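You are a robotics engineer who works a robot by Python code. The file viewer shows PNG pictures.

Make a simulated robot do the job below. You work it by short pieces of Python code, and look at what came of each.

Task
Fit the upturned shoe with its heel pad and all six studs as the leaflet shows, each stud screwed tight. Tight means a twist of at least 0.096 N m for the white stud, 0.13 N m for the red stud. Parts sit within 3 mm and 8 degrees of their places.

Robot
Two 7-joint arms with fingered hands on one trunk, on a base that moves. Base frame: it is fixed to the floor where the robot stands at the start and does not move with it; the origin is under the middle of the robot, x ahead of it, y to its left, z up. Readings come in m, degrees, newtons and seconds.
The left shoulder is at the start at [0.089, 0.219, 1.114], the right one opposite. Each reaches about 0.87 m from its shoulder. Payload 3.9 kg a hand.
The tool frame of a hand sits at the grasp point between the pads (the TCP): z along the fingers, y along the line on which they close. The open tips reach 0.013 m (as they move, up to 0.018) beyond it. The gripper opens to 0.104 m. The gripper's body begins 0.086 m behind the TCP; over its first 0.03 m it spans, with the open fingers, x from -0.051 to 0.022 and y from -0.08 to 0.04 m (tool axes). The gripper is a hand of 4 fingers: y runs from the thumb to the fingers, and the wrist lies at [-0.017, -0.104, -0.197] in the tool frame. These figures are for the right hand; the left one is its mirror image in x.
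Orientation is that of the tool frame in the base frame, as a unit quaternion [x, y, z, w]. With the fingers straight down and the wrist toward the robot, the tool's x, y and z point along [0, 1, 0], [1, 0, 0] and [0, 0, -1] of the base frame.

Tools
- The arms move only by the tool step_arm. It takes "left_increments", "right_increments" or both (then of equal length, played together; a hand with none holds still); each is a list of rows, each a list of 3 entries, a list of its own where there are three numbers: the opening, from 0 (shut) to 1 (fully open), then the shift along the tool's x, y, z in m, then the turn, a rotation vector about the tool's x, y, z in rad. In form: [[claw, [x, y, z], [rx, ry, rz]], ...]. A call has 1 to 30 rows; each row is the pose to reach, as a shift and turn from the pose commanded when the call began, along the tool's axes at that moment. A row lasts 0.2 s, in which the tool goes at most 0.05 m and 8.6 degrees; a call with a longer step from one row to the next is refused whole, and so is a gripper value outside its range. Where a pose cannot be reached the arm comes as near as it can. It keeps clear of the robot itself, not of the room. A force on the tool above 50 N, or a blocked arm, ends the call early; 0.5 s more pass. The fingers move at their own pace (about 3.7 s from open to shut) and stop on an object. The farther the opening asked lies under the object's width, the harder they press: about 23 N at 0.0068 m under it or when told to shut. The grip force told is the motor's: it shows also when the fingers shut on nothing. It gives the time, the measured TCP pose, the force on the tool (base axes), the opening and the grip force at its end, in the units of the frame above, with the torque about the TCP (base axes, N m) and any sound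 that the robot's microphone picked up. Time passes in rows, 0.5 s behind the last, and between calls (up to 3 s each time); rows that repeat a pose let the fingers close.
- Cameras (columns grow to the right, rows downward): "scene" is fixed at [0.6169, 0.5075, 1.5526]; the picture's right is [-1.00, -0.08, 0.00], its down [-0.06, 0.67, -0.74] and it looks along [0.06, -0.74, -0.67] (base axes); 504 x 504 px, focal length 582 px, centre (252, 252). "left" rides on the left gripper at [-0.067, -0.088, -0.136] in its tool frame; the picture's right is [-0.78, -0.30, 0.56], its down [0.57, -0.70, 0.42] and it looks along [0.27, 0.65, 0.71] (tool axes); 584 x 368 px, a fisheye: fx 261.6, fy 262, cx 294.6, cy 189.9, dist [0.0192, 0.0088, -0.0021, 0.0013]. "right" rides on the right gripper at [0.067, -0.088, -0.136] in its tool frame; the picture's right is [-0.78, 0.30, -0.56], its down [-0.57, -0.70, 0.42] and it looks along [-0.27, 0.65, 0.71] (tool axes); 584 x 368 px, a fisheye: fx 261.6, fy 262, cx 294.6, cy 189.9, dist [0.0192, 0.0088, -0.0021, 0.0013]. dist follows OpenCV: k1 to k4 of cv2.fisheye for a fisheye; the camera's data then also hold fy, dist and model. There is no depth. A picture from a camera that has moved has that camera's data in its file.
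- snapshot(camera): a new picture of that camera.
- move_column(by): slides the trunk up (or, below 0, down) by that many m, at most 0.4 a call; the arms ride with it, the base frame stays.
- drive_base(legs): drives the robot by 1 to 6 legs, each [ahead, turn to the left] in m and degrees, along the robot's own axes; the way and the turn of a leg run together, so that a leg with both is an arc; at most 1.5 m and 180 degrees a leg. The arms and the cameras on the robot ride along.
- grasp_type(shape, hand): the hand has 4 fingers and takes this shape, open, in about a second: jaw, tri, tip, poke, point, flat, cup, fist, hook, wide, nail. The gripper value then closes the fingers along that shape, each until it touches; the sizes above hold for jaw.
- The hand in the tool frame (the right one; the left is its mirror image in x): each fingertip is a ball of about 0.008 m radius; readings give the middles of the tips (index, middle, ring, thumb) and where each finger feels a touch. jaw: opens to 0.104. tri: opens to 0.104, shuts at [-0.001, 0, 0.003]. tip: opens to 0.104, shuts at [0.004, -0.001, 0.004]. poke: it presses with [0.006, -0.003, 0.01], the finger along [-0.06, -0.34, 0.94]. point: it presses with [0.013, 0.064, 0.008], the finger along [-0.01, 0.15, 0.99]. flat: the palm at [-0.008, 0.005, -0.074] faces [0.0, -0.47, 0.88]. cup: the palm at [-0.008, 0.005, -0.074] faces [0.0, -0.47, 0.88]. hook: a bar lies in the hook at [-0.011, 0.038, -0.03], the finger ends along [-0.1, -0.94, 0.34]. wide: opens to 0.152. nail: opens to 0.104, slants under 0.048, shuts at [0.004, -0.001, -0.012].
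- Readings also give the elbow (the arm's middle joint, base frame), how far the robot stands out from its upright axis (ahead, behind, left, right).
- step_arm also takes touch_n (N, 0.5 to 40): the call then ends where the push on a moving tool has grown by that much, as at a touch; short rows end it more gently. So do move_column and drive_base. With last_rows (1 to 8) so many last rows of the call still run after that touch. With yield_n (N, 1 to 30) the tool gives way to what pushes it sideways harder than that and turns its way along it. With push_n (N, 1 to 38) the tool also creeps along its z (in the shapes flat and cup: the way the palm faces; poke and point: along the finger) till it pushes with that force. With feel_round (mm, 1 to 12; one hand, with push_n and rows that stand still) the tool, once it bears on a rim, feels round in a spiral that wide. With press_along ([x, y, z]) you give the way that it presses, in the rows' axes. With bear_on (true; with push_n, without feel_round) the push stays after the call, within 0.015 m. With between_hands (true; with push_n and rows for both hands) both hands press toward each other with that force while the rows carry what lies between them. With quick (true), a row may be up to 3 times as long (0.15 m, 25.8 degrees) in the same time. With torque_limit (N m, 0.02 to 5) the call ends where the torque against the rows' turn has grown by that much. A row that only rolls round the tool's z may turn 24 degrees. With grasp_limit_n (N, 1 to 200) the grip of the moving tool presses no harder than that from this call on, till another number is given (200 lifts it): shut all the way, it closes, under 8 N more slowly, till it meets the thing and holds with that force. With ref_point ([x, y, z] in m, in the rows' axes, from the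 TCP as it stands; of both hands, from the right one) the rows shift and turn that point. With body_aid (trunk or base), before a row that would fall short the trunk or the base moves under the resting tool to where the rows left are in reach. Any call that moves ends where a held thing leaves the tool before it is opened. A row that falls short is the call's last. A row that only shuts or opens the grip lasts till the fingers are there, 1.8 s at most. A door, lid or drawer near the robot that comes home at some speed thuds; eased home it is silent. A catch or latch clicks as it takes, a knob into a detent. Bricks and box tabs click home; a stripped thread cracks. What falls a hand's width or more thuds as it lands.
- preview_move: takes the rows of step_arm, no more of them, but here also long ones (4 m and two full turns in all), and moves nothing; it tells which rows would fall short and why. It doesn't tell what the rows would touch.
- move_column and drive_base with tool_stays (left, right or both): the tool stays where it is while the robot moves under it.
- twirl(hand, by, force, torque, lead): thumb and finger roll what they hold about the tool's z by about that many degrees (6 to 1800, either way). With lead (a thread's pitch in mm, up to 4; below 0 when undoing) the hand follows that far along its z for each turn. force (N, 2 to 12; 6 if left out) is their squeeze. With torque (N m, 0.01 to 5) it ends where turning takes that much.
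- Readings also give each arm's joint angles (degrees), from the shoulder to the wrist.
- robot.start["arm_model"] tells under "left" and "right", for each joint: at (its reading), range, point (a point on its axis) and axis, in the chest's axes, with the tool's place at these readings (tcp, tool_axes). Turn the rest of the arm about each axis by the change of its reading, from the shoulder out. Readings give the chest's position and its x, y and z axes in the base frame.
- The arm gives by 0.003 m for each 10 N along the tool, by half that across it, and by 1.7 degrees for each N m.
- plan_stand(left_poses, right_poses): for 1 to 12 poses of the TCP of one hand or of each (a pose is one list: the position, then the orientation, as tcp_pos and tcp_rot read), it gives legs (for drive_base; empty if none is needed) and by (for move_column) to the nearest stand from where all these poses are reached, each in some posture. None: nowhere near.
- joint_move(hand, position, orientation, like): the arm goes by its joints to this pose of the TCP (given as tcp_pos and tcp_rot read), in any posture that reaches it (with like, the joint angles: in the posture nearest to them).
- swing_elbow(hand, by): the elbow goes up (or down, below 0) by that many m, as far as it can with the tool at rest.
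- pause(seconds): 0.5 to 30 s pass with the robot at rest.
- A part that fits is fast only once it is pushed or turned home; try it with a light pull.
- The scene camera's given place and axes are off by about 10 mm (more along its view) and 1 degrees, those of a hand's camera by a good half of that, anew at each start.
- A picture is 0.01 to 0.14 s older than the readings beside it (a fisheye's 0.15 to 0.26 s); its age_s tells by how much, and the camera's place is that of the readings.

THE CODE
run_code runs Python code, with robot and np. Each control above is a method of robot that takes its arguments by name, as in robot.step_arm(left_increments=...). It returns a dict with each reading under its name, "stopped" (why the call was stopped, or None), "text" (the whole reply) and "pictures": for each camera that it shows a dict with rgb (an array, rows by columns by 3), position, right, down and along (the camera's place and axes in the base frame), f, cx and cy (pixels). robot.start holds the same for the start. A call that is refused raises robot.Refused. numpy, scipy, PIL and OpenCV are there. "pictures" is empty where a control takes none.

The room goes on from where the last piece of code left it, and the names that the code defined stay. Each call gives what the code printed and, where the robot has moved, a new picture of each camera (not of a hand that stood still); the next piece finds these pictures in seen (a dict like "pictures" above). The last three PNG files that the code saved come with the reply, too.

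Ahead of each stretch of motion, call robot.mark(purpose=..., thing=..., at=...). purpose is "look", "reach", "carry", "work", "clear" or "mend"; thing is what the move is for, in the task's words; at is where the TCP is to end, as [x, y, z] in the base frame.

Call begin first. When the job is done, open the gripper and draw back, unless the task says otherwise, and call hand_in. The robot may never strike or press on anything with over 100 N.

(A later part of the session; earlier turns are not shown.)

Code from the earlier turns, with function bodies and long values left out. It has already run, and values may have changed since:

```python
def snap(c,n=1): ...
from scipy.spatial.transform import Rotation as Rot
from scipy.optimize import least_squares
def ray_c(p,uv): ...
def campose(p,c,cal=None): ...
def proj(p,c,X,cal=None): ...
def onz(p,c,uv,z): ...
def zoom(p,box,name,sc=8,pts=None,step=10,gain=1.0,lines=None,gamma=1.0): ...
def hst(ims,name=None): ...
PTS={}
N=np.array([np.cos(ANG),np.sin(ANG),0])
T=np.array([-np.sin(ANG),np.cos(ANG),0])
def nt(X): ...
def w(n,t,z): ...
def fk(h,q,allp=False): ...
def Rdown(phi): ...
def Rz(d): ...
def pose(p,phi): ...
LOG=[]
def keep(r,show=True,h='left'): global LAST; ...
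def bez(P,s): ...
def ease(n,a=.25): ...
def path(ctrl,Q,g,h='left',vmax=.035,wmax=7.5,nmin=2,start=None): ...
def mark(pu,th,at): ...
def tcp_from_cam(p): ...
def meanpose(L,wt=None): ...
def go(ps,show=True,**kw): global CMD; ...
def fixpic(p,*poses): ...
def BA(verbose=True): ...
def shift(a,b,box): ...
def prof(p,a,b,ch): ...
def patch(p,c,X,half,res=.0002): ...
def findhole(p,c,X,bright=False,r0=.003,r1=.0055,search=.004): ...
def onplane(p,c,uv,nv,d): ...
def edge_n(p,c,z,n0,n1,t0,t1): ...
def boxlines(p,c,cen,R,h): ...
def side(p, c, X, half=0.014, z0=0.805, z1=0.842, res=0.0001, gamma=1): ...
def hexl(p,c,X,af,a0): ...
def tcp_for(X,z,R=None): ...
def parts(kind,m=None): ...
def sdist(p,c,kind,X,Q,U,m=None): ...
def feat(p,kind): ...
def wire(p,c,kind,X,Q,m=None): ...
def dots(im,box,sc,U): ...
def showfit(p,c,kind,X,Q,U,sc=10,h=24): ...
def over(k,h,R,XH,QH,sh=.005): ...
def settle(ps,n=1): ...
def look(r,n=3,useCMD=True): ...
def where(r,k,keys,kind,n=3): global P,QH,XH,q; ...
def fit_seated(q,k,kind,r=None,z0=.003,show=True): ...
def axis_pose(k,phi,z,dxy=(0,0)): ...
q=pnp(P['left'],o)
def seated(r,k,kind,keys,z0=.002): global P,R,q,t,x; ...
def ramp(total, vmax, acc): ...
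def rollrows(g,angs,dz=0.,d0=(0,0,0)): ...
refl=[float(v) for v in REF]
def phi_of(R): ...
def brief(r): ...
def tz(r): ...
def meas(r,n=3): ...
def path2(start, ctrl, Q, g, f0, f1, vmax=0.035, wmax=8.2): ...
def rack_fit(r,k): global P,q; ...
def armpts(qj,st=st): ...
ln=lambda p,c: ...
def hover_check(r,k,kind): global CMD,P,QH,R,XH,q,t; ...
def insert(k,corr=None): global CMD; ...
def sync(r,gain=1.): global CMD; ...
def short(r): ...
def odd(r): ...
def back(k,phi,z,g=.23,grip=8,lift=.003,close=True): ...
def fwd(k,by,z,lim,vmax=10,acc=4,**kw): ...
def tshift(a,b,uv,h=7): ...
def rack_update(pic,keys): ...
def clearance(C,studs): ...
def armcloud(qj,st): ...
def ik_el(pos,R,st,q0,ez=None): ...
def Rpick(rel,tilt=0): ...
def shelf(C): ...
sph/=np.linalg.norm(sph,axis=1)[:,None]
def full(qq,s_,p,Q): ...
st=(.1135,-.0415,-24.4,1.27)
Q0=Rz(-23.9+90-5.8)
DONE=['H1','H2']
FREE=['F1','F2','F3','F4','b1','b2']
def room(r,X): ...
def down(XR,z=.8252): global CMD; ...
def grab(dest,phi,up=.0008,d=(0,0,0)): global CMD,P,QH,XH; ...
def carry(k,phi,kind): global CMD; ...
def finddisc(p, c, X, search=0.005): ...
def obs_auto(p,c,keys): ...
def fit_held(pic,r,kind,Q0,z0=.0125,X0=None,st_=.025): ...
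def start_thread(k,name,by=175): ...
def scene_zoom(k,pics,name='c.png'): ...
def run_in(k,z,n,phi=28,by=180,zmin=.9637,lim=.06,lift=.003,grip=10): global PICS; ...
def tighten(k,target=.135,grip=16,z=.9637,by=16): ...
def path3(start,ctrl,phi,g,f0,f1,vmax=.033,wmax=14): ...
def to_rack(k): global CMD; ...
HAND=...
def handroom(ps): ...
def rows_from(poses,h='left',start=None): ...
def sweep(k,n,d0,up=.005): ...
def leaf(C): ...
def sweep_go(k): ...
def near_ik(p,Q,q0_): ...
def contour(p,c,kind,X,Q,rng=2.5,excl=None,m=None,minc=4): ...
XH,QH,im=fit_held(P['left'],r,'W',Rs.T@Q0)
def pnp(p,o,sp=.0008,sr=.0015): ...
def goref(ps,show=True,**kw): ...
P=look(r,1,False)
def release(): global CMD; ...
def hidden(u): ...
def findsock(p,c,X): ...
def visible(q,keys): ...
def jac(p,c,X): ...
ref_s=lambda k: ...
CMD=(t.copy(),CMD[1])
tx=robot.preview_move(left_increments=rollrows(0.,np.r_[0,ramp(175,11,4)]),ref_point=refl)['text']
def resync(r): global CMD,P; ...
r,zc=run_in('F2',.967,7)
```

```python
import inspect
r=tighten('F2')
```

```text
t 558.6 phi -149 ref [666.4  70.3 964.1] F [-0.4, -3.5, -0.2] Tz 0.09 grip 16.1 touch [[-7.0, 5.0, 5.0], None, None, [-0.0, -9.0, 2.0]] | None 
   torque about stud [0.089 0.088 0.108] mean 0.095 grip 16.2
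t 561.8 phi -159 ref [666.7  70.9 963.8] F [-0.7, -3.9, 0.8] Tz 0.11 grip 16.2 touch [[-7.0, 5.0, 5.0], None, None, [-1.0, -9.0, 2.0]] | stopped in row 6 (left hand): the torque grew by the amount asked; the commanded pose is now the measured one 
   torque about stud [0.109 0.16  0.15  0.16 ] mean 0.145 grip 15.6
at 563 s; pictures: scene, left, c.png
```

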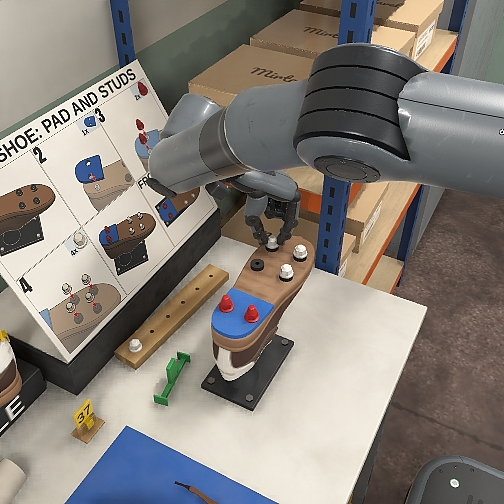

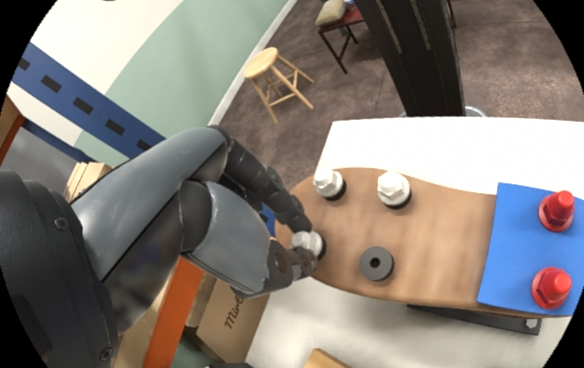

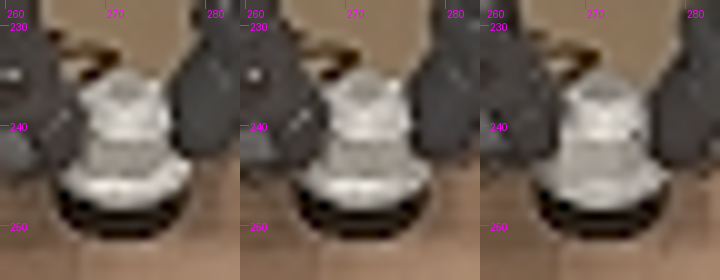

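```python
DONE.append('F2'); FREE.remove('F2'); rack_update(snap('scene',2),['W1'])
print(nt(PTS['W1']))
for a in [60,65,70,75,78,82,86,90]:
    Rq=Rpick(a); print(a, round(leaf(tcp_for(PTS['W1'],.826)+HAND@Rq.T),4), phi_of(Rq))
```

```text
W1 [0.8127 0.2546 0.8281] 0.93
[0.81271028 0.25462478 0.82805001]
60 -0.0074 36.10000000000001
65 -0.0047 41.1
70 -0.0016 46.1
75 0.0017 51.1
78 0.0038 54.099999999999994
82 0.0067 58.1
86 0.0097 62.1
90 0.0129 66.1
at 563 s; pictures: none, as the robot has not moved
```

```python
print(type(LOG), len(LOG))
# find previous rack postures
prev=[]
for l in LOG:
    try:
        rr=l if isinstance(l,dict) else l[-1]
        if rr['left_tcp_pos'][2]<.83: prev.append((rr['left_tcp_pos'],rr['left_joint angles']))
    except Exception as e: pass
for p in prev[-14:]: print(p)
print(LOG[-1].keys() if isinstance(LOG[-1],dict) else LOG[-1])
```

```text
<class 'list'> 168
([0.5333, -0.0048, 0.8271], [38.2, 63.1, -35.0, 109.0, 111.1, -97.6, -85.6])
([0.5375, -0.0024, 0.8126], [37.5, 62.1, -35.8, 107.6, 109.6, -97.1, -87.1])
([0.5368, -0.0022, 0.8141], [37.4, 62.4, -35.8, 107.8, 109.6, -97.1, -87.1])
([0.5363, -0.0067, 0.8138], [37.7, 61.4, -35.9, 106.7, 109.8, -97.6, -87.1])
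([0.5365, -0.0068, 0.8142], [37.7, 61.4, -35.8, 106.8, 109.7, -97.6, -87.0])
([0.5366, -0.0055, 0.8243], [38.2, 61.9, -34.9, 107.4, 111.0, -98.3, -86.1])
([0.8194, -0.1235, 0.828], [57.5, 44.5, -56.8, 74.6, 40.6, -59.4, 53.3])
([0.8189, -0.1239, 0.8292], [57.4, 44.6, -56.7, 74.9, 40.5, -59.4, 53.4])
([0.7682, -0.2323, 0.8277], [71.8, 37.5, -77.2, 72.3, 45.6, -56.5, 67.9])
([0.7677, -0.2332, 0.8294], [71.8, 37.4, -77.2, 72.2, 45.5, -56.5, 68.0])
([0.7494, -0.2663, 0.8289], [81.5, 26.2, -119.4, 72.4, 47.7, -42.9, 109.4])
([0.7494, -0.2665, 0.8299], [81.6, 26.3, -119.3, 72.5, 47.9, -43.0, 109.3])
([0.7863, -0.1958, 0.8285], [80.2, 14.2, -118.3, 50.6, 79.2, -71.4, 134.3])
([0.8045, -0.1609, 0.8293], [79.5, 20.1, -117.8, 54.8, 76.3, -69.7, 134.0])
dict_keys(['stopped', 'text', 't', 'left_tcp_pos', 'left_tcp_rot', 'left_wrist_force', 'left_mean force', 'left_torque', 'left_finger_gap', 'left_gripper_force', 'left_shape', 'left_fingertips', 'left_touch', 'left_joint angles', 'left_elbow', 'right_tcp_pos', 'right_tcp_rot', 'right_wrist_force', 'right_mean force', 'right_torque', 'right_finger_gap', 'right_gripper_force', 'right_shape', 'right_fingertips', 'right_joint angles', 'right_elbow', 'trunk travel left (down, up)', 'robot x, y, heading', 'stands out', 'chest position', 'chest axes', 'pictures'])
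at 563 s; pictures: none, as the robot has not moved
```

```python
CMD0=CMD
q0_=np.array([79.5,20.1,-117.8,54.8,76.3,-69.7,134.0])
def post(p,Rq,q0_):
    C=Rz(st[2]); c=np.array([st[0],st[1],st[3]])
    pp=C.T@(p-c); Rt=C.T@Rq
    s=least_squares(lambda qj:np.r_[fk('left',qj)[0]-pp,.3*Rot.from_matrix(fk('left',qj)[1]@Rt.T).as_rotvec(),1e-5*(qj-q0_)],q0_)
    Cc=full(s.x,st,p,Rq); return s.x.round(0),clearance(Cc,DONE),shelf(Cc),round(leaf(Cc),3),round(s.cost,7)
for a in [78,80,82,85,90]:
    Rq=Rpick(a); print(a,post(tcp_for(PTS['W1'],.826,Rq),Rq,q0_), round(leaf(tcp_for(PTS['W1'],.826,Rq)+HAND@Rq.T),4))
print(post(np.array([0.8045,-0.1609,0.8293]),Rpick(70),q0_))
Rq=Rpick(82); Cc=tcp_for(PTS['W1'],.826,Rq)+HAND@Rq.T
n_=Cc@N; z_=Cc[:,2]; d_=np.where(z_<.875,.842-n_,(.842+(z_-.875)*.45-n_)*.91); i=np.argsort(d_)[:5]; print(HAND[i],d_[i],[nt(c) for c in Cc[i]])
```

```text
78 (array([  77.,   25., -118.,   52.,   79.,  -69.,  133.]), (0.038, 'sole'), 0.185, 0.012, np.float64(0.0)) 0.004
80 (array([  77.,   24., -117.,   50.,   80.,  -70.,  133.]), (0.039, 'sole'), 0.182, 0.009, np.float64(0.0)) 0.0055
82 (array([  77.,   23., -117.,   48.,   81.,  -71.,  133.]), (0.04, 'sole'), 0.18, 0.005, np.float64(0.0)) 0.007
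85 (array([  76.,   21., -116.,   44.,   82.,  -73.,  133.]), (0.044, 'sole'), 0.176, 0.0, np.float64(0.0)) 0.0093
90 (array([  74.,   17., -114.,   34.,   84.,  -76.,  132.]), (0.049, 'sole'), 0.171, -0.007, np.float64(0.0)) 0.0133
(array([  80.,   21., -118.,   56.,   76.,  -70.,  135.]), (0.019, 'F2'), 0.121, 0.033, np.float64(0.0))
[[-0.02    0.046  -0.03  ]
 [-0.012   0.036  -0.008 ]
 [-0.012   0.019   0.0135]
 [-0.004   0.019   0.0135]
 [-0.006  -0.02    0.0124]] [0.00697388 0.01628776 0.0186537  0.02657584 0.03002306] [array([0.83502612, 0.29844548, 0.8596    ]), array([0.82571224, 0.28965618, 0.8376    ]), array([0.8233463 , 0.27282162, 0.8161    ]), array([0.81542416, 0.27393501, 0.8161    ]), array([0.81197694, 0.23503621, 0.8172    ])]
at 563 s; pictures: none, as the robot has not moved
```

```python
a=snap('scene',2)
pts=[w(.842,t_,z_) for t_ in np.arange(-.1,.34,.04) for z_ in (.8,.875)]+[w(.842+.45*dz,t_,.875+dz) for t_ in (-.06,.30) for dz in (.05,.1,.15,.2,.25)]
uv=proj(a,'scene',np.array(pts))
zoom(a,(0,50,260,420),'a.png',3,list(uv),gamma=.8)
idx=[i for i,l in enumerate(LOG) if l['left_tcp_pos'][2]<.87 and l['left_tcp_pos'][0]>.7 and 'left' in l['pictures']]
print([(i,LOG[i]['left_tcp_pos']) for i in idx])
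```

```text
[]
at 563 s; pictures: a.png
```

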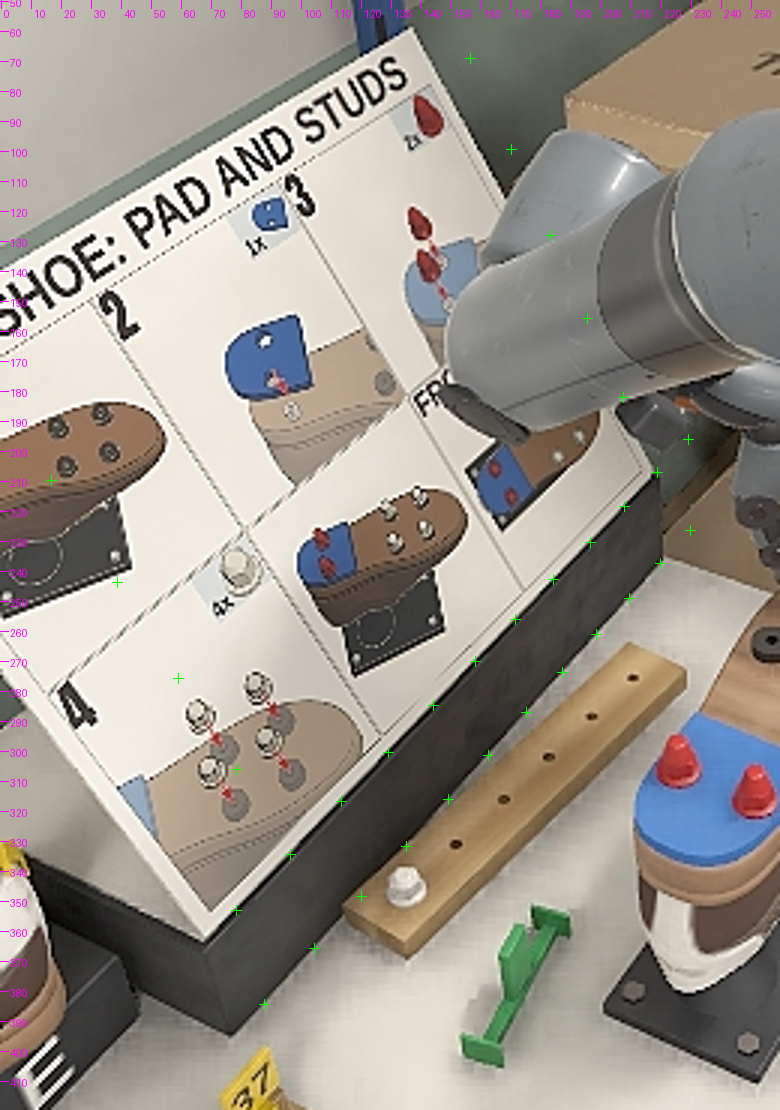

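```python
o,Rc=campose(a,'scene',None)
def ray(uv):
    X=onz(a,'scene',np.array(uv,float),.8); d=X-o; return d/np.linalg.norm(d)
def ont(uv,t_):
    d=ray(uv); return nt(o+d*(t_-o@T)/(d@T))
bl=nt(onz(a,'scene',np.array([77,394.5]),.8)); br=nt(onz(a,'scene',np.array([220.5,236.]),.8)); print(bl,br)
for uv in [(219.5,207),(166,116),(137,58.5)]: print(ont(uv,br[1]))
for uv in [(66.5,363),(0,262)]: print(ont(uv,bl[1]))
```

```text
Traceback (most recent call last):
  File "code111", line 6, in <module>
    bl=nt(onz(a,'scene',np.array([77,394.5]),.8)); br=nt(onz(a,'scene',np.array([220.5,236.]),.8)); print(bl,br)
          ~~~^^^^^^^^^^^^^^^^^^^^^^^^^^^^^^^^^^^
  File "code3", line 31, in onz
    o,d=ray(p,c,uv); return o+d*(z-o[2])/d[2]
        ~~~^^^^^^^^
TypeError: ray() takes 1 positional argument but 3 were given
at 563 s; pictures: none, as the robot has not moved
```

```python
import linecache
def ray(p,c,uv,cal=None):
    o,R=campose(p,c,cal); return o,R@ray_c(p,uv)
def ont_(uv,t_):
    o_,d=ray(a,'scene',np.array(uv,float)); return nt(o_+d*(t_-o_@T)/(d@T))
bl=nt(onz(a,'scene',np.array([77,394.5]),.8)); br=nt(onz(a,'scene',np.array([220.5,236.]),.8)); print(bl,br)
for uv in [(219.5,207),(166,116),(137,58.5)]: print(ont_(uv,br[1]))
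for uv in [(66.5,363),(0,262)]: print(ont_(uv,bl[1]))
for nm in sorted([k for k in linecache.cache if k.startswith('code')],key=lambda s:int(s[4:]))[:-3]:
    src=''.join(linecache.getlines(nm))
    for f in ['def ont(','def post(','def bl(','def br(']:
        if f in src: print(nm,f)
```

```text
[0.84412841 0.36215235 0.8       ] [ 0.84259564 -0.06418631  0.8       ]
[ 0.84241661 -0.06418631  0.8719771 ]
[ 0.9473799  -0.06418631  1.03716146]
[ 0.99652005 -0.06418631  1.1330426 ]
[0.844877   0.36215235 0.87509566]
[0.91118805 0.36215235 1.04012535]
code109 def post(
at 563 s; pictures: none, as the robot has not moved
```

```python
Rs=Rpick(80)
r=release(); mark('reach','white stud',tcp_for(PTS['W1'],.826)); r=sweep_go('W1'); XR=rack_fit(r,'W1'); room(r,XR)
print(nt(XR), leaf(tcp_for(XR,.826)+HAND@Rs.T), post(tcp_for(XR,.826),Rs,np.array(r['left_joint angles'])))
```

```text
t 564.8 phi -159 ref [665.7  71.2 980.5] F [0.8, 1.0, -0.2] Tz 0.0 grip 0.0 touch [None, None, None, None] | None 
30 0.1 (0.006, 'F2') 0.014 every row is in reach
t 571.3 | phi 56.4 ref [809.  254.2 863.9] tilt [-0.005 -0.003] F [-0.2, -0.9, 0.2] T [-0.02, 0.0, 0.01] gap 0.0254 grip 0.1 
     tips [-0.0082, 0.0195, 0.0034] [0.0001, -0.0211, 0.0031] touch None | stop: None {}
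tcp-cmd [-1.6  1.2  0.6]
W1 offset nt mm [-0.1 -0.2  0. ] rms 0.73 76
posture [  80.9   29.7 -115.2   58.4   78.9  -73.3  134.5] -> [  76.   23. -116.   48.   79.  -71.  132.] clearance (0.039, 'sole') shelf 0.18 fk err [ 1.8 -2.4 -0.2]
[0.81265753 0.25438506 0.82805001] 0.005510905646488817 (array([  77.,   25., -116.,   50.,   79.,  -71.,  133.]), (0.039, 'sole'), 0.182, 0.009, np.float64(0.0))
at 571 s; pictures: scene, left, a.png
```

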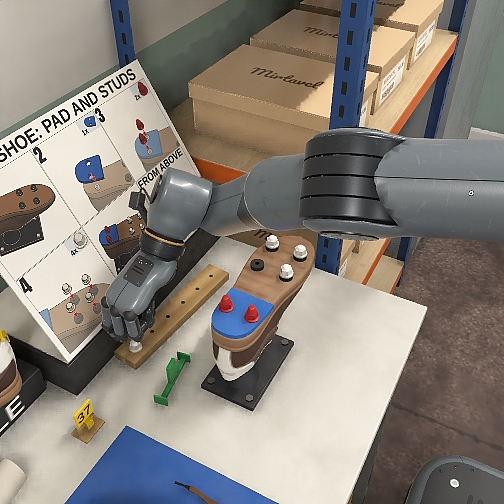

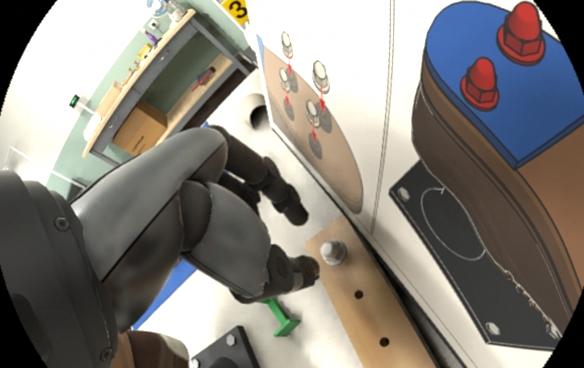

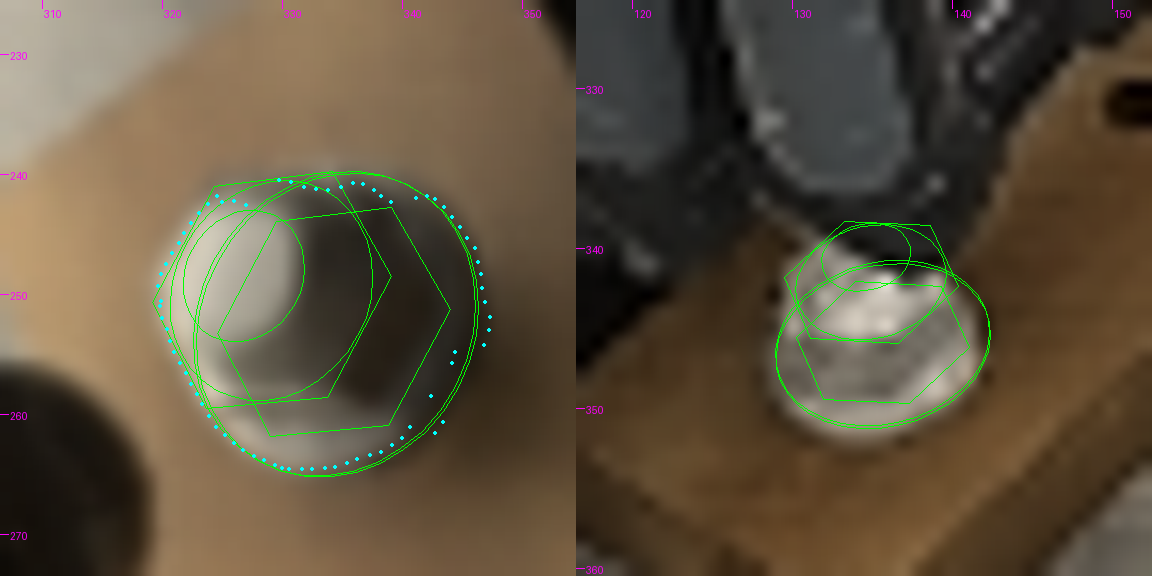

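```python
r=down(XR,.826); XR2=rack_fit(r,'W1'); t,R=q['tcp']; print('stud in tool',(R.T@(np.r_[XR2[:2],.8161]-t)*1e3).round(1), (R.T@(np.r_[XR[:2],.8161]-t)*1e3).round(1), t)
```

```text
t 573.5 | phi 55.8 ref [811.6 253.6 827.8] tilt [ 0.002 -0.001] F [-0.7, -0.3, 2.0] T [-0.03, -0.01, 0.02] gap 0.0254 grip 0.1 
     tips [-0.0082, 0.0195, 0.0034] [0.0001, -0.0211, 0.0031] touch [None, None, None, [-0.0039, -0.0241, 0.0136]] | stop: None {}
tcp-cmd [-0.2  1.  -0.9]
W1 offset nt mm [-0.5  0.1  0. ] rms 0.65 70
stud in tool [-4.3 -1.  12.6] [-4.8 -1.2 12.6] [ 0.84274894 -0.0929887   0.82870241]
at 573 s; pictures: scene, left, a.png
```

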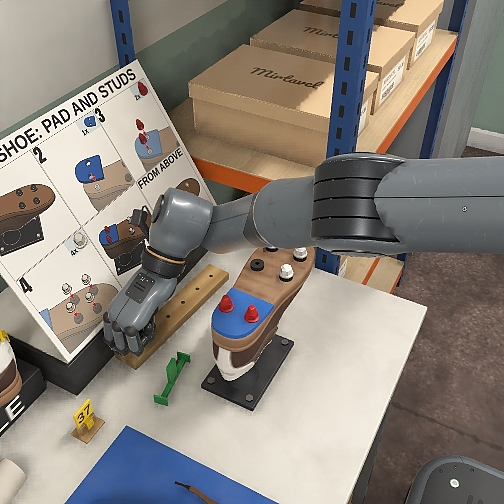

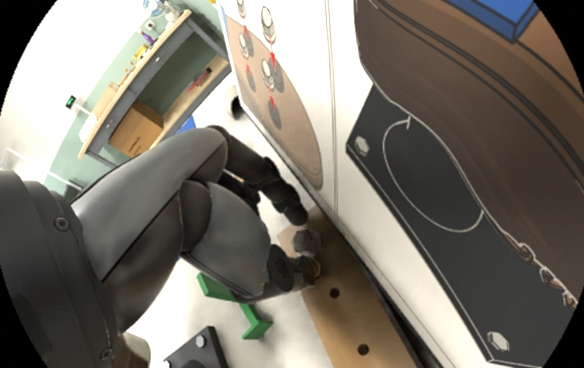

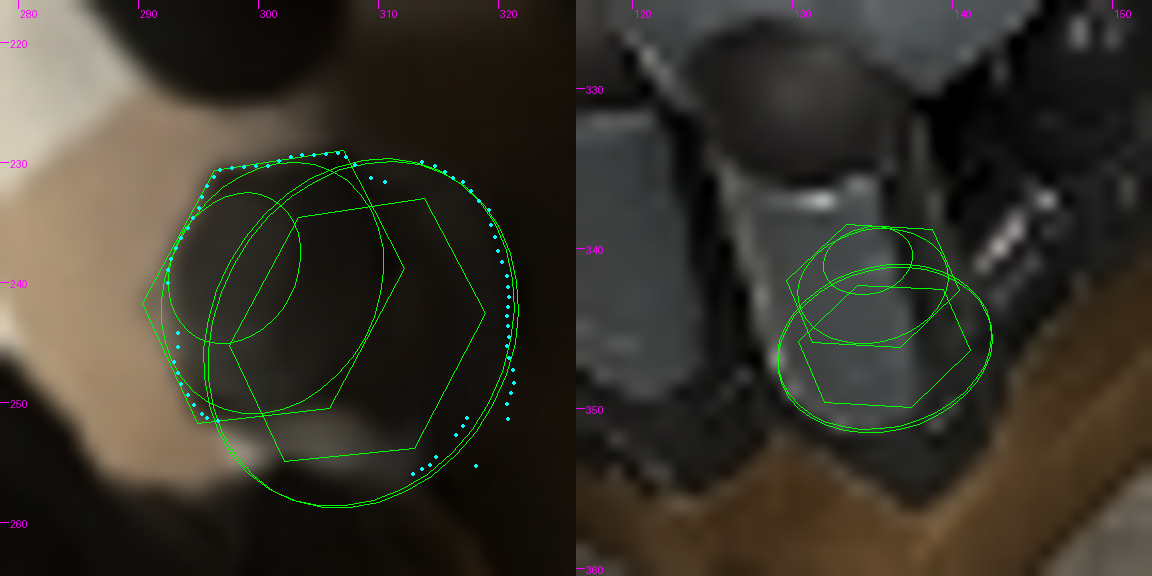

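```python
r=grab('F1',25,up=.0008,d=(-.0001,-.0001,0))
```

```text
t 575.3 | phi 55.8 ref [811.7 253.  828.1] tilt [ 0.002 -0.001] F [0.16, 0.24, 0.11] T [-0.03, 0.02, 0.0] gap 0.0117 grip 8.7 
     tips [-0.008, 0.0117, 0.0038] [0.002, -0.0138, 0.0034] touch [[-0.0047, 0.0073, 0.0045], None, None, [-0.0024, -0.0082, 0.0026]] | stop: None {}
t 576.8 | phi 55.8 ref [813.2 252.5 857.1] tilt [ 0.003 -0.003] F [0.2, -0.2, 0.6] T [0.0, 0.01, -0.01] gap 0.012 grip 7.7 
     tips [-0.008, 0.0117, 0.0038] [0.0017, -0.0133, 0.0028] touch [[-0.0051, 0.0061, 0.0042], None, None, [-0.0019, -0.0071, 0.0027]] | stop: None {}
held base [-3.1 -0.4 12.5] axis(down) [ 0.005 -0.004  1.   ] rot [ 0.2  0.3 -1.4] rms 0.38 63 prior [-0.   0.7 -0. ]
at 577 s; pictures: scene, left, a.png
```

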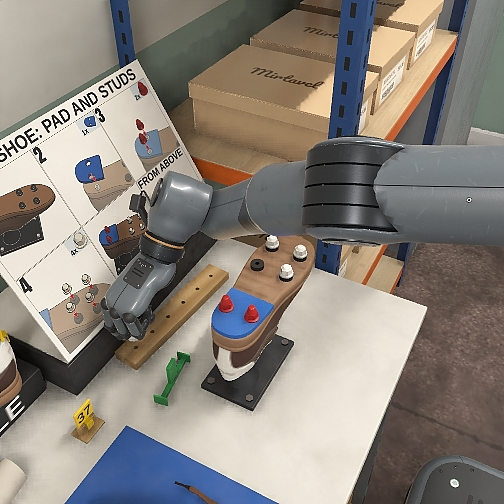

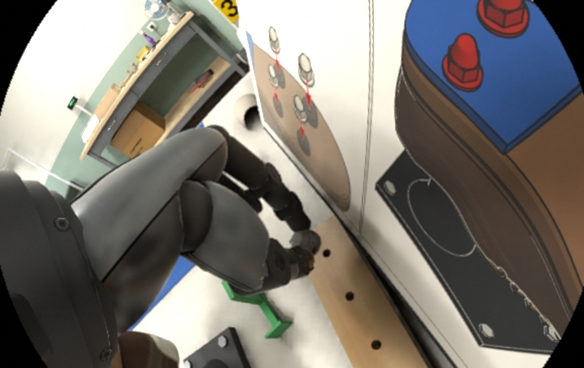

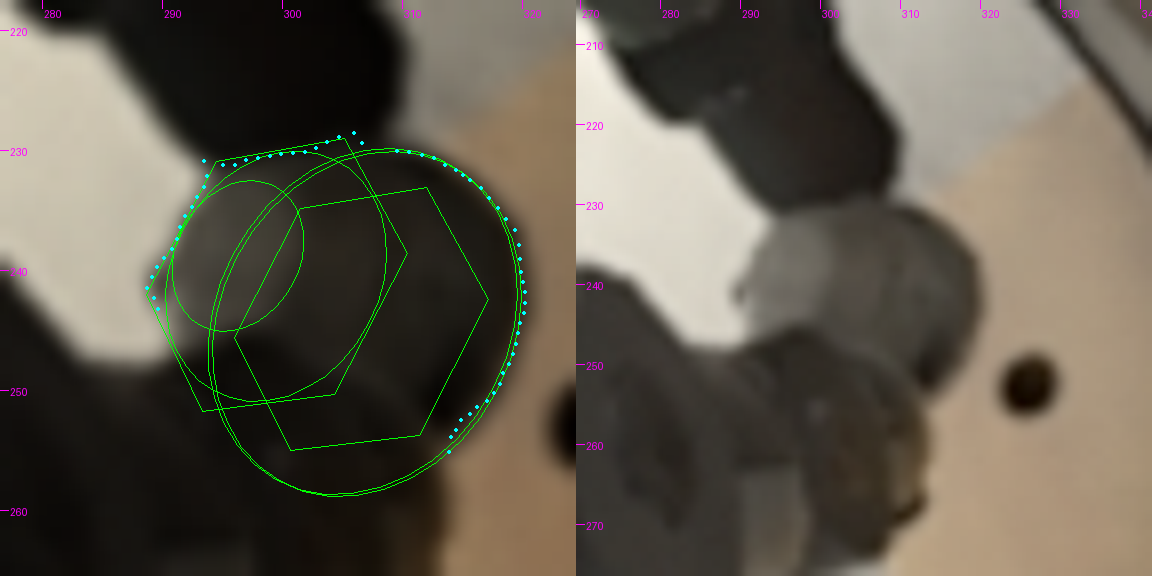

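```python
XH=np.array([-.0035,-.0005,.013])
c0=(P['left']['tcp'][0].copy(),meanpose([P['left']['tcp'],CMD])[1]); Qq=Rdown(25); tg=over('F1',.019,Qq,XH,QH)
ps=path2(c0,[[c0[0][0],c0[0][1],1.03],tg+.02*N+[0,0,.06],tg+[0,0,.006]],Qq,0.,.2,.85,vmax=.03)
hr=handroom(ps); lf=min(leaf(np.r_[p+HAND@Q_.T,p+Q_@np.array([-.070,-.096,-.145])+.017*sph]) for g,p,Q_ in ps)
pv=robot.preview_move(left_increments=rows_from(ps,start=c0))['text'][:80]
print(len(ps),hr,lf,pv)
if hr[0]>.004 and lf>.004 and 'every row' in pv:
    r=carry('F1',25,'W'); hover_check(r,'F1','W')
```

```text
13 (0.027, 'F3') 0.01212046888437146 every row is in reach
left fingertips at the last pose, as now bent (base frame)
t 580.1 | phi 25.0 ref [664.3 120.2 982.4] tilt [-0.003 -0.001] F [-0.7, 0.3, 0.1] T [0.05, -0.05, 0.02] gap 0.0129 grip 8.2 
     tips [-0.008, 0.0117, 0.0038] [-0.0001, -0.0146, 0.0014] touch [[-0.0069, 0.007, 0.0039], None, None, [-0.0028, -0.0084, 0.0021]] | stop: None {}
held base [-4.1 -1.6 11.2] axis(down) [ 0.022 -0.002  1.   ] rot [-0.2  0.9 -1.4] rms 0.47 63 prior [-0.3 -0.2 -1.3]
F1 [-1.1 -0.3] 0.09 ; 
pnp [0.96 0.09 0.34] res px [-0.  -0.1]
actual-cmd [0.6 0.6 0.1]
tip off [-0.2 -0.4 14.9] world tilt [ 0.013 -0.017]
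at 580 s; pictures: scene, left, a.png, b.png
```

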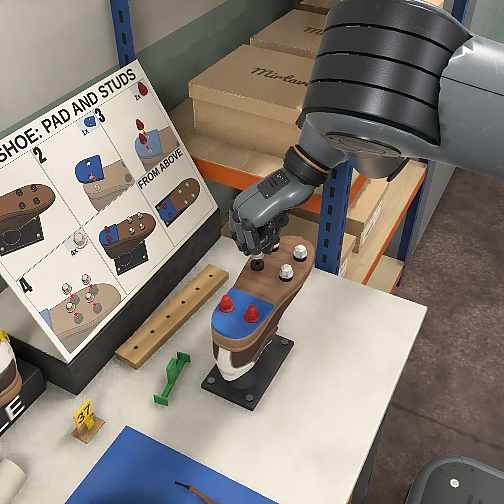

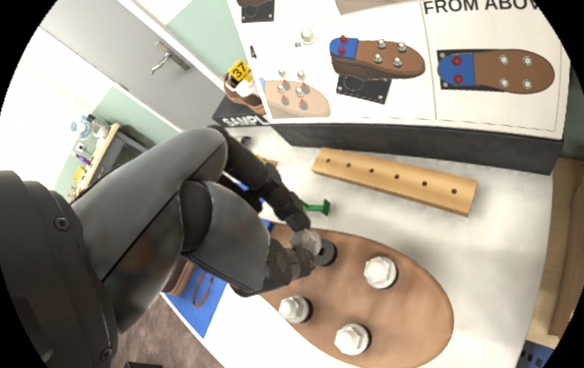

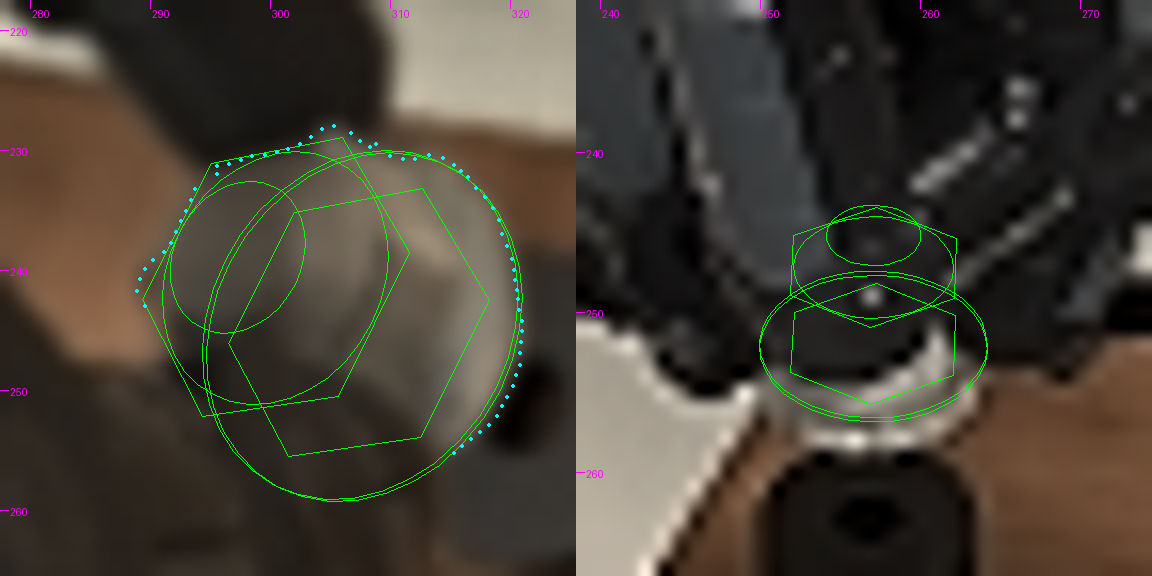

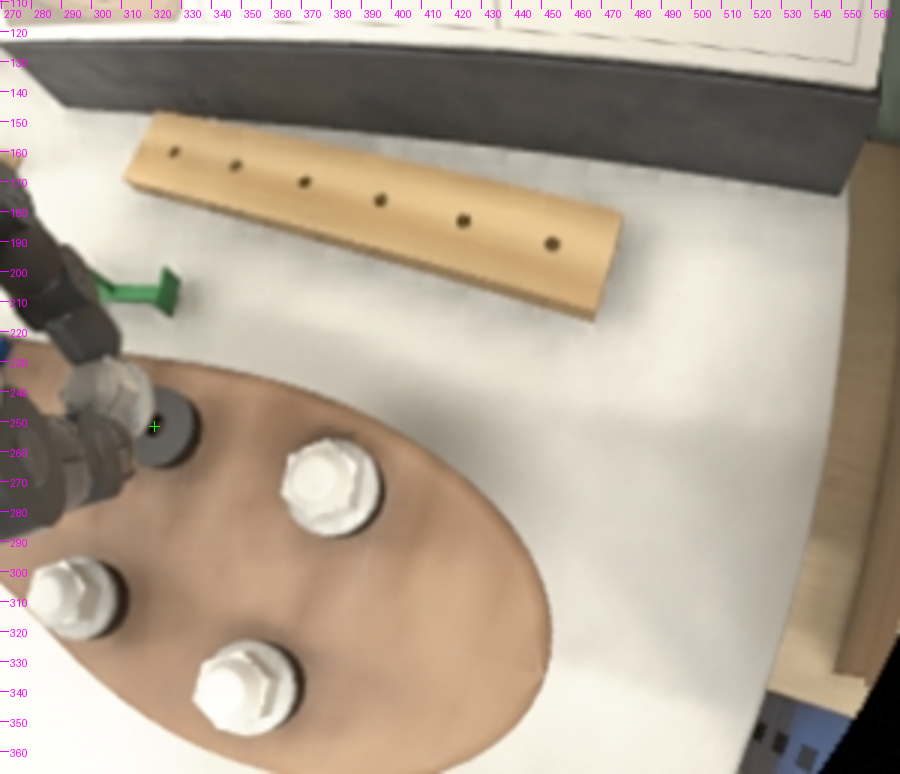

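```python
qq=P['left']; th=np.linspace(0,2*np.pi,40)
circ=lambda c,rr:np.array([c+[rr*np.cos(x),rr*np.sin(x),0] for x in th])
ims=[]
for pic in (qq,q):
    ims.append(zoom(pic,(295,228,345,278),None,12,gamma=.7,lines=[proj(pic,'left',circ(PTS['F1'],.0025)),proj(pic,'left',circ(PTS['F1'],.010))]))
hst(ims,'b.png')
for k in ['F2','F3','F4']:
    x=PTS[k][:2].copy()
    for rng in (4.5,3,2):
        U=contour(qq,'left','W',np.r_[x,PTS[k][2]],Q0,rng,lambda u:False)
        s=least_squares(lambda x:sdist(qq,'left','W',np.r_[x,PTS[k][2]],Q0,U)/.6,x,x_scale=.001,loss='soft_l1'); x=s.x
    print(k,((x-PTS[k][:2])*1e3).round(1),np.std(s.fun)*.6)
for pic in (qq,q):
    t_,R_=pic['tcp']
    for xh in (XH,np.array([-.0035,-.0007,.0128])): print(((t_+R_@xh-PTS['F1'])*1e3).round(1), proj(P['scene'],'scene',t_+R_@xh).round(1))
print(proj(P['scene'],'scene',PTS['F1']))
```

```text
F2 [-0.7  0. ] 0.4275809157416082
F3 [-1.1  1.2] 0.9016367482180625
F4 [-1.   0.5] 0.462547494246609
[-1.1 -0.6 20.5] [[257.7 252.4]]
[-0.5  0.4 18.9] [[257.3 253.6]]
[-0.2 -0.5 20.9] [[257.1 252.2]]
[ 0.4  0.5 19.3] [[256.6 253.4]]
[[256.78811014 262.88404456]]
at 580 s; pictures: b.png
```

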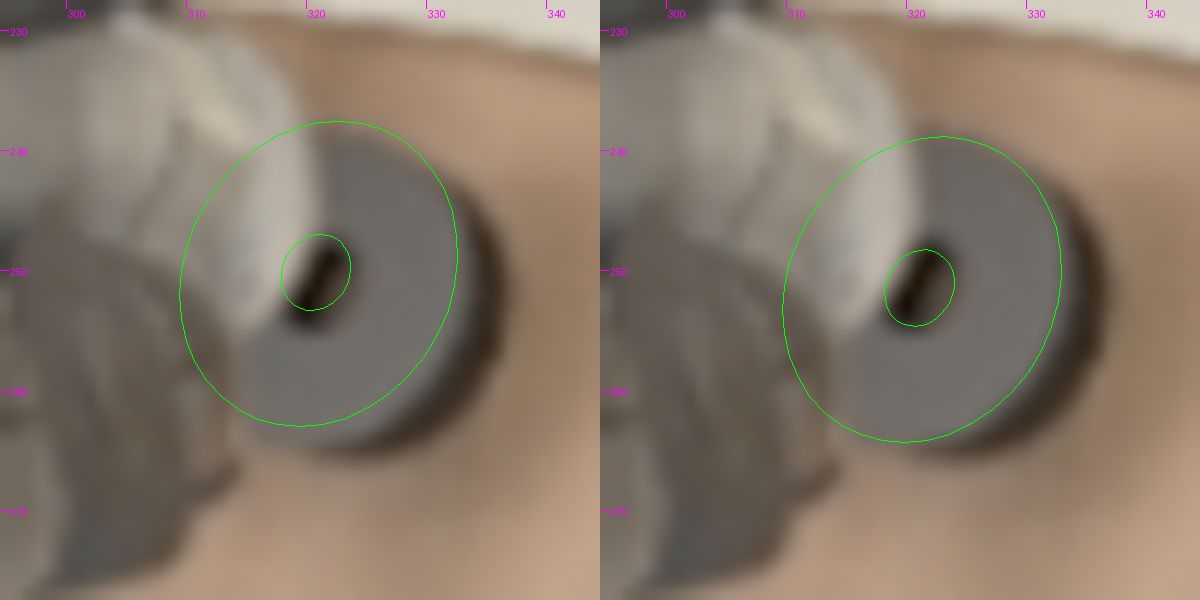

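```python
XH=np.array([-.0035,-.0007,.0128]); t,R=q['tcp']
r=insert('F1',(.0004,.0004)); t,R=where(r,'F1',[],'W')
u,v=proj(P['scene'],'scene',PTS['F1'])[0].round().astype(int); zoom(P['scene'],(u-18,v-22,u+18,v+14),'b.png',16,gamma=.7)
```

```text
t 581.9 | phi 25.0 ref [666.  119.1 969.5] tilt [-0.004  0.   ] F [-0.4, 0.4, 0.6] T [0.02, 0.0, 0.0] gap 0.0129 grip 8.2 
     tips [-0.008, 0.0117, 0.0038] [-0.0001, -0.0146, 0.0014] touch [[-0.0061, 0.0068, 0.0032], None, None, [-0.0014, -0.009, 0.0035]] | stop: stopped in row 7 (left hand): the force on the tool changed by as much as was asked; the commanded pose now lies on the row's line, as far along as the tool got {}

held base [-4.  -2.8  9.4] axis(down) [0.034 0.001 0.999] rot [-0.2  0.7 -1.9] rms 0.38 58 prior [-0.3 -1.9 -3.1]
flange base vs socket (n,t,z) mm [-0.6 -2.4  9.5] tilt [ 0.027 -0.021  0.999] tcp [ 0.6578 -0.1564  0.9703]
at 582 s; pictures: scene, left, a.png, b.png
```

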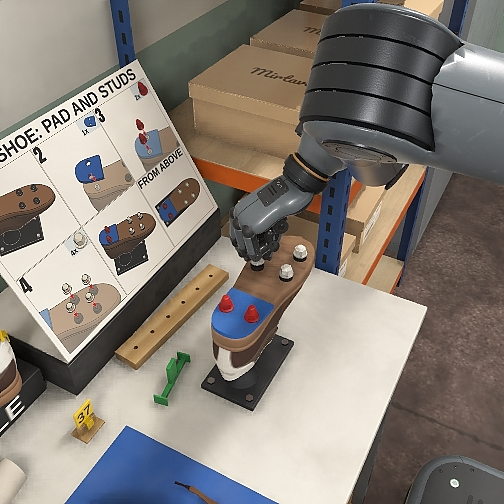

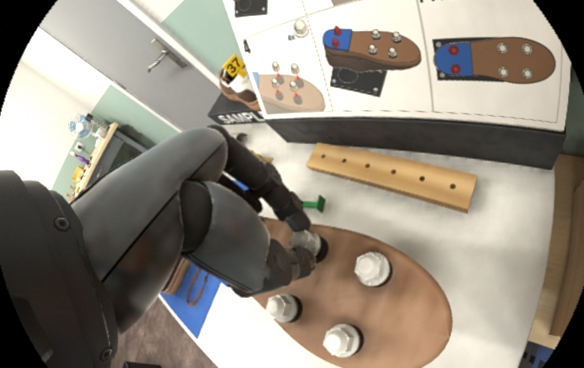

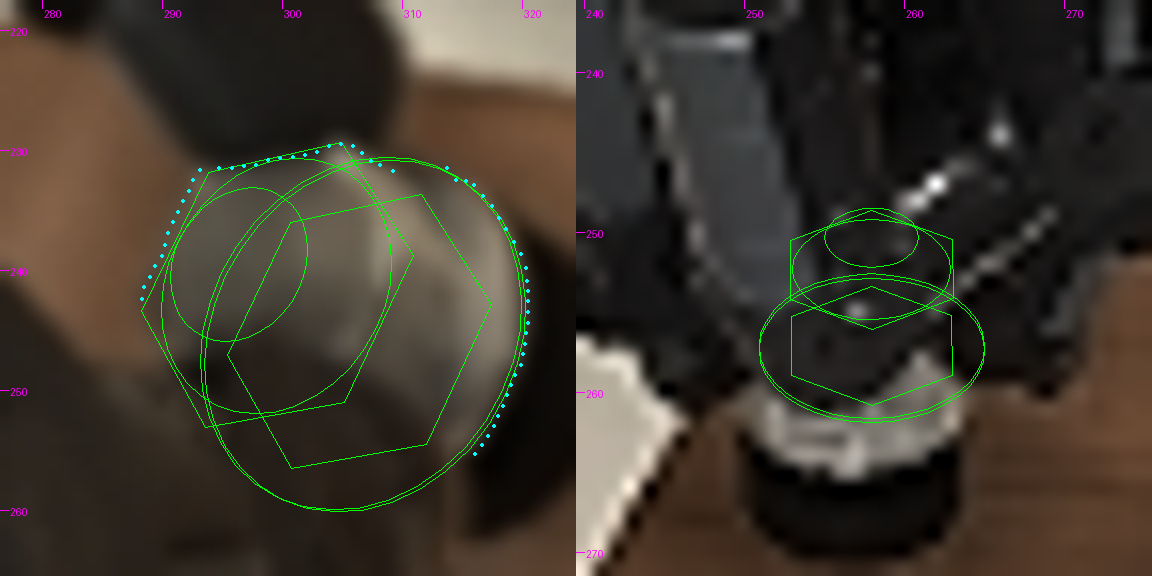

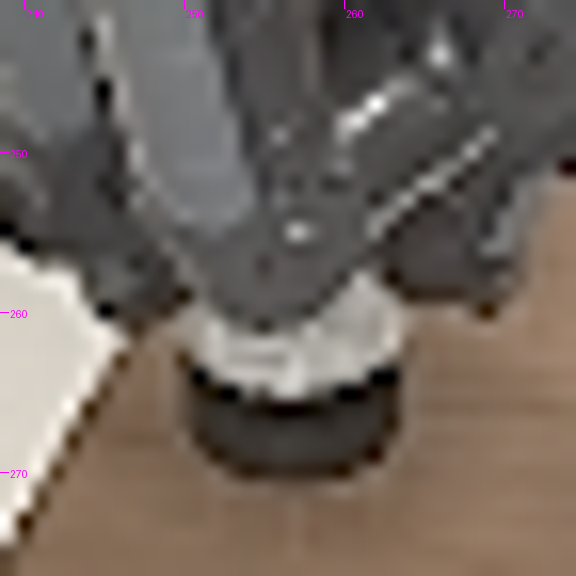

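```python
XH=np.array([-.0036,-.0010,.013]); r=start_thread('F1','white stud')
```

```text
t 586.1 phi -150 ref [665.7 122.6 968.5] F [-1.7, 1.0, 2.6] Tz 0.02 grip 8.2 touch [[-6.0, 6.0, 3.0], None, None, [-3.0, -8.0, 2.0]] | None 
t 586.9 | phi -150.0 ref [665.2 121.7 968.2] tilt [-0.001  0.003] F [-1.4, 2.62, -0.76] T [0.01, -0.02, 0.03] gap 0.0137 grip 8.3 
     tips [-0.0072, 0.0113, 0.0028] [-0.0001, -0.0138, 0.002] touch [[-0.006, 0.0058, 0.0028], None, None, [-0.0028, -0.009, 0.0023]] | stop: None {}
at 587 s; pictures: scene, left, c.png
```

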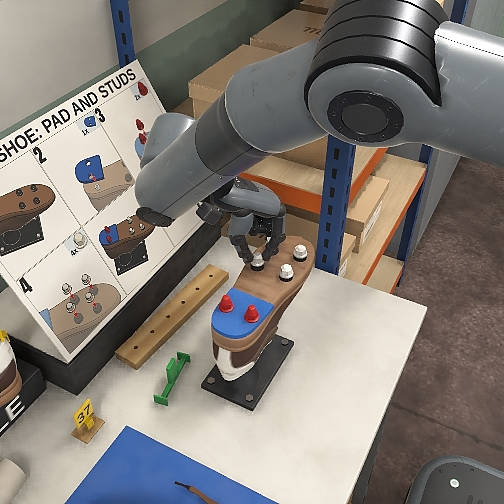

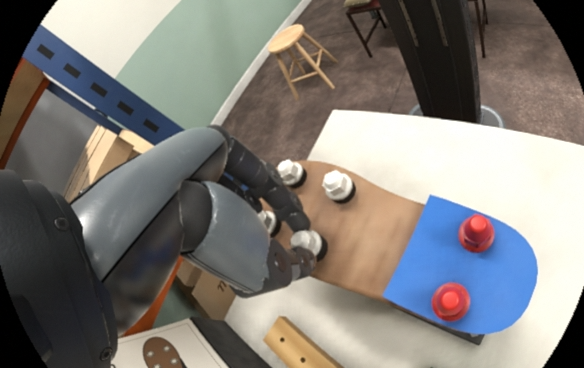

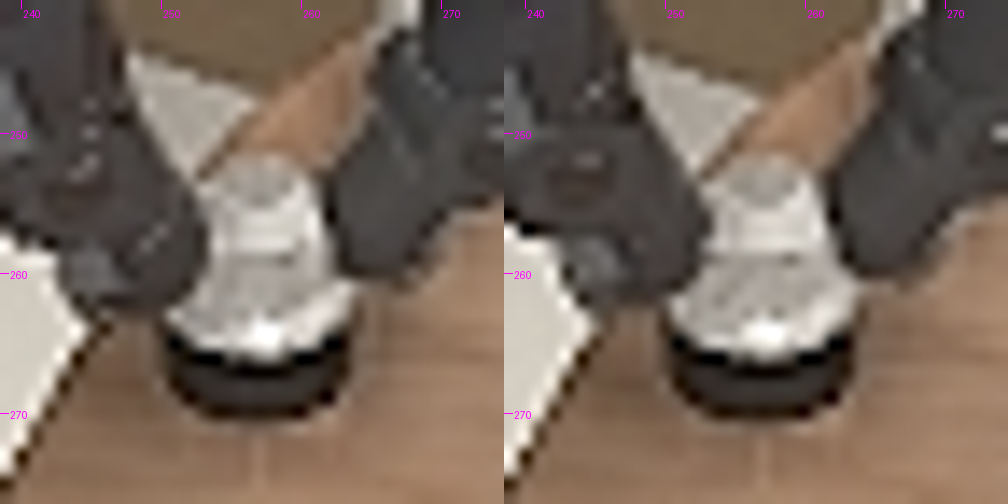

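```python
hr=handroom([(.23,*axis_pose('F1',p_,.9637)) for p_ in np.arange(-170,30,4.)]); hr2=handroom([(.23,*axis_pose('F1',p_,.9667)) for p_ in np.arange(-170,30,4.)]); print(hr,hr2)
if hr2[0]>.001:
    resync(r); r,zc=run_in('F1',.967,7)
```

```text
(0.004, 'F1') (0.005, 'F1')
t 591.9 phi 28 ref [665.9 120.3 966. ] F [0.6, -0.6, 0.9] Tz 0.0 grip 5.8 touch [[-6.0, 6.0, 5.0], None, None, [-0.0, -10.0, 4.0]] | None 
t 596.2 phi -152 ref [665.8 122.  966.3] F [-1.6, 1.2, 1.0] Tz 0.04 grip 9.8 touch [[-7.0, 6.0, 6.0], None, None, [-3.0, -9.0, 3.0]] | None 
t 600.6 phi 28 ref [666.  120.3 966. ] F [0.3, -1.1, 0.6] Tz 0.02 grip 7.5 touch [[-6.0, 6.0, 6.0], None, None, [-1.0, -8.0, 3.0]] | None 
t 604.9 phi -152 ref [665.1 122.4 967.4] F [-1.1, 1.7, 0.8] Tz 0.03 grip 9.6 touch [[-6.0, 7.0, 5.0], None, None, [-1.0, -9.0, 2.0]] | None 
t 609.4 phi 28 ref [666.6 120.7 965.2] F [-0.8, -1.0, -0.3] Tz 0.04 grip 10.2 touch [[-7.0, 5.0, 4.0], None, None, [-2.0, -8.0, 3.0]] | None 
t 613.5 phi -152 ref [666.8 120.9 965.8] F [-2.3, 2.9, 0.5] Tz 0.0 grip 10.0 touch [[-6.0, 6.0, 4.0], None, None, [-1.0, -8.0, 3.0]] | None 
t 618.2 phi 28 ref [667.4 119.9 965.7] F [0.2, -1.1, 0.9] Tz 0.03 grip 4.2 touch [[-7.0, 5.0, 5.0], None, None, [-2.0, -10.0, 3.0]] | None 
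t 622.5 phi -152 ref [664.1 122.2 964.6] F [-2.9, 0.4, -0.4] Tz 0.03 grip 9.9 touch [[-6.0, 4.0, 4.0], None, None, [-1.0, -9.0, 2.0]] | None 
t 627.2 phi 28 ref [665.5 121.3 965. ] F [1.2, 0.1, -0.1] Tz -0.02 grip 5.1 touch [[-7.0, 5.0, 5.0], None, None, [-1.0, -11.0, 3.0]] | None 
t 631.3 phi -152 ref [665.1 120.8 965.1] F [-2.9, 0.1, 0.3] Tz 0.02 grip 10.3 touch [[-5.0, 5.0, 4.0], None, None, [-1.0, -8.0, 2.0]] | None 
t 636.3 phi 28 ref [667.4 120.2 965.2] F [-0.9, -1.4, -0.9] Tz 0.01 grip 9.9 touch [[-6.0, 4.0, 5.0], None, None, [-1.0, -10.0, 4.0]] | None 
t 640.9 phi -151 ref [665.  120.6 965.3] F [-1.6, 1.0, 0.7] Tz 0.09 grip 9.8 touch [[-7.0, 5.0, 4.0], None, None, [-2.0, -9.0, 4.0]] | stopped in row 19 (left hand): the torque grew by the amount asked; the commanded pose is now the measured one
at 641 s; pictures: scene, left, c.png
```

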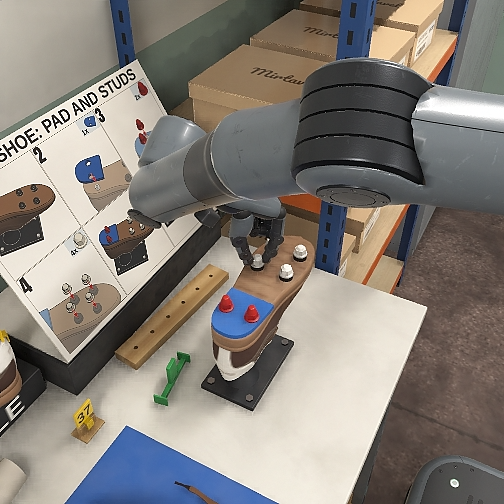

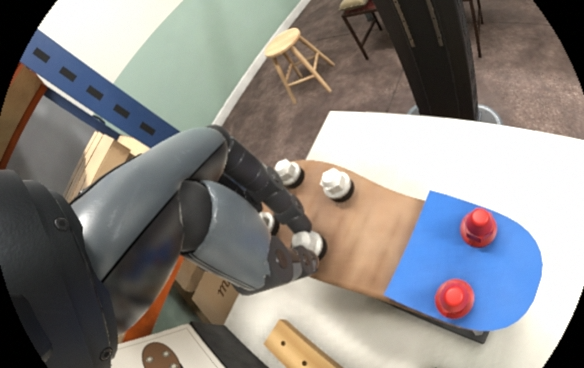

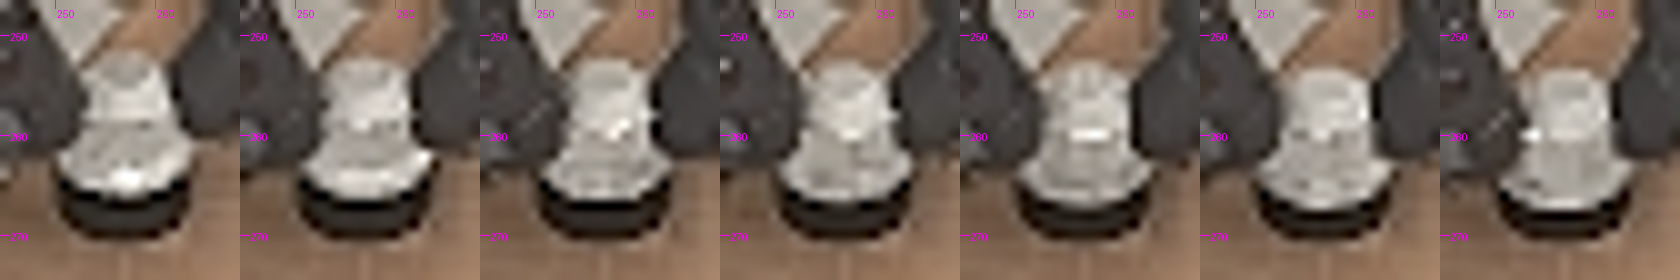

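```python
r=tighten('F1')
```

```text
t 641.7 phi -151 ref [664.6 120.9 964.9] F [-3.5, 1.5, 1.7] Tz 0.13 grip 15.9 touch [[-6.0, 4.0, 5.0], None, None, [-1.0, -9.0, 2.0]] | None 
   torque about stud [0.119 0.099 0.12 ] mean 0.113 grip 15.7
t 644.3 phi -159 ref [665.6 120.1 964.5] F [-0.6, 0.1, 0.8] Tz 0.15 grip 16.2 touch [[-7.0, 5.0, 5.0], None, None, [-1.0, -10.0, 4.0]] | stopped in row 5 (left hand): the torque grew by the amount asked; the commanded pose is now the measured one 
   torque about stud [0.147 0.118 0.156 0.196] mean 0.154 grip 16.6
at 646 s; pictures: scene, left, c.png
```

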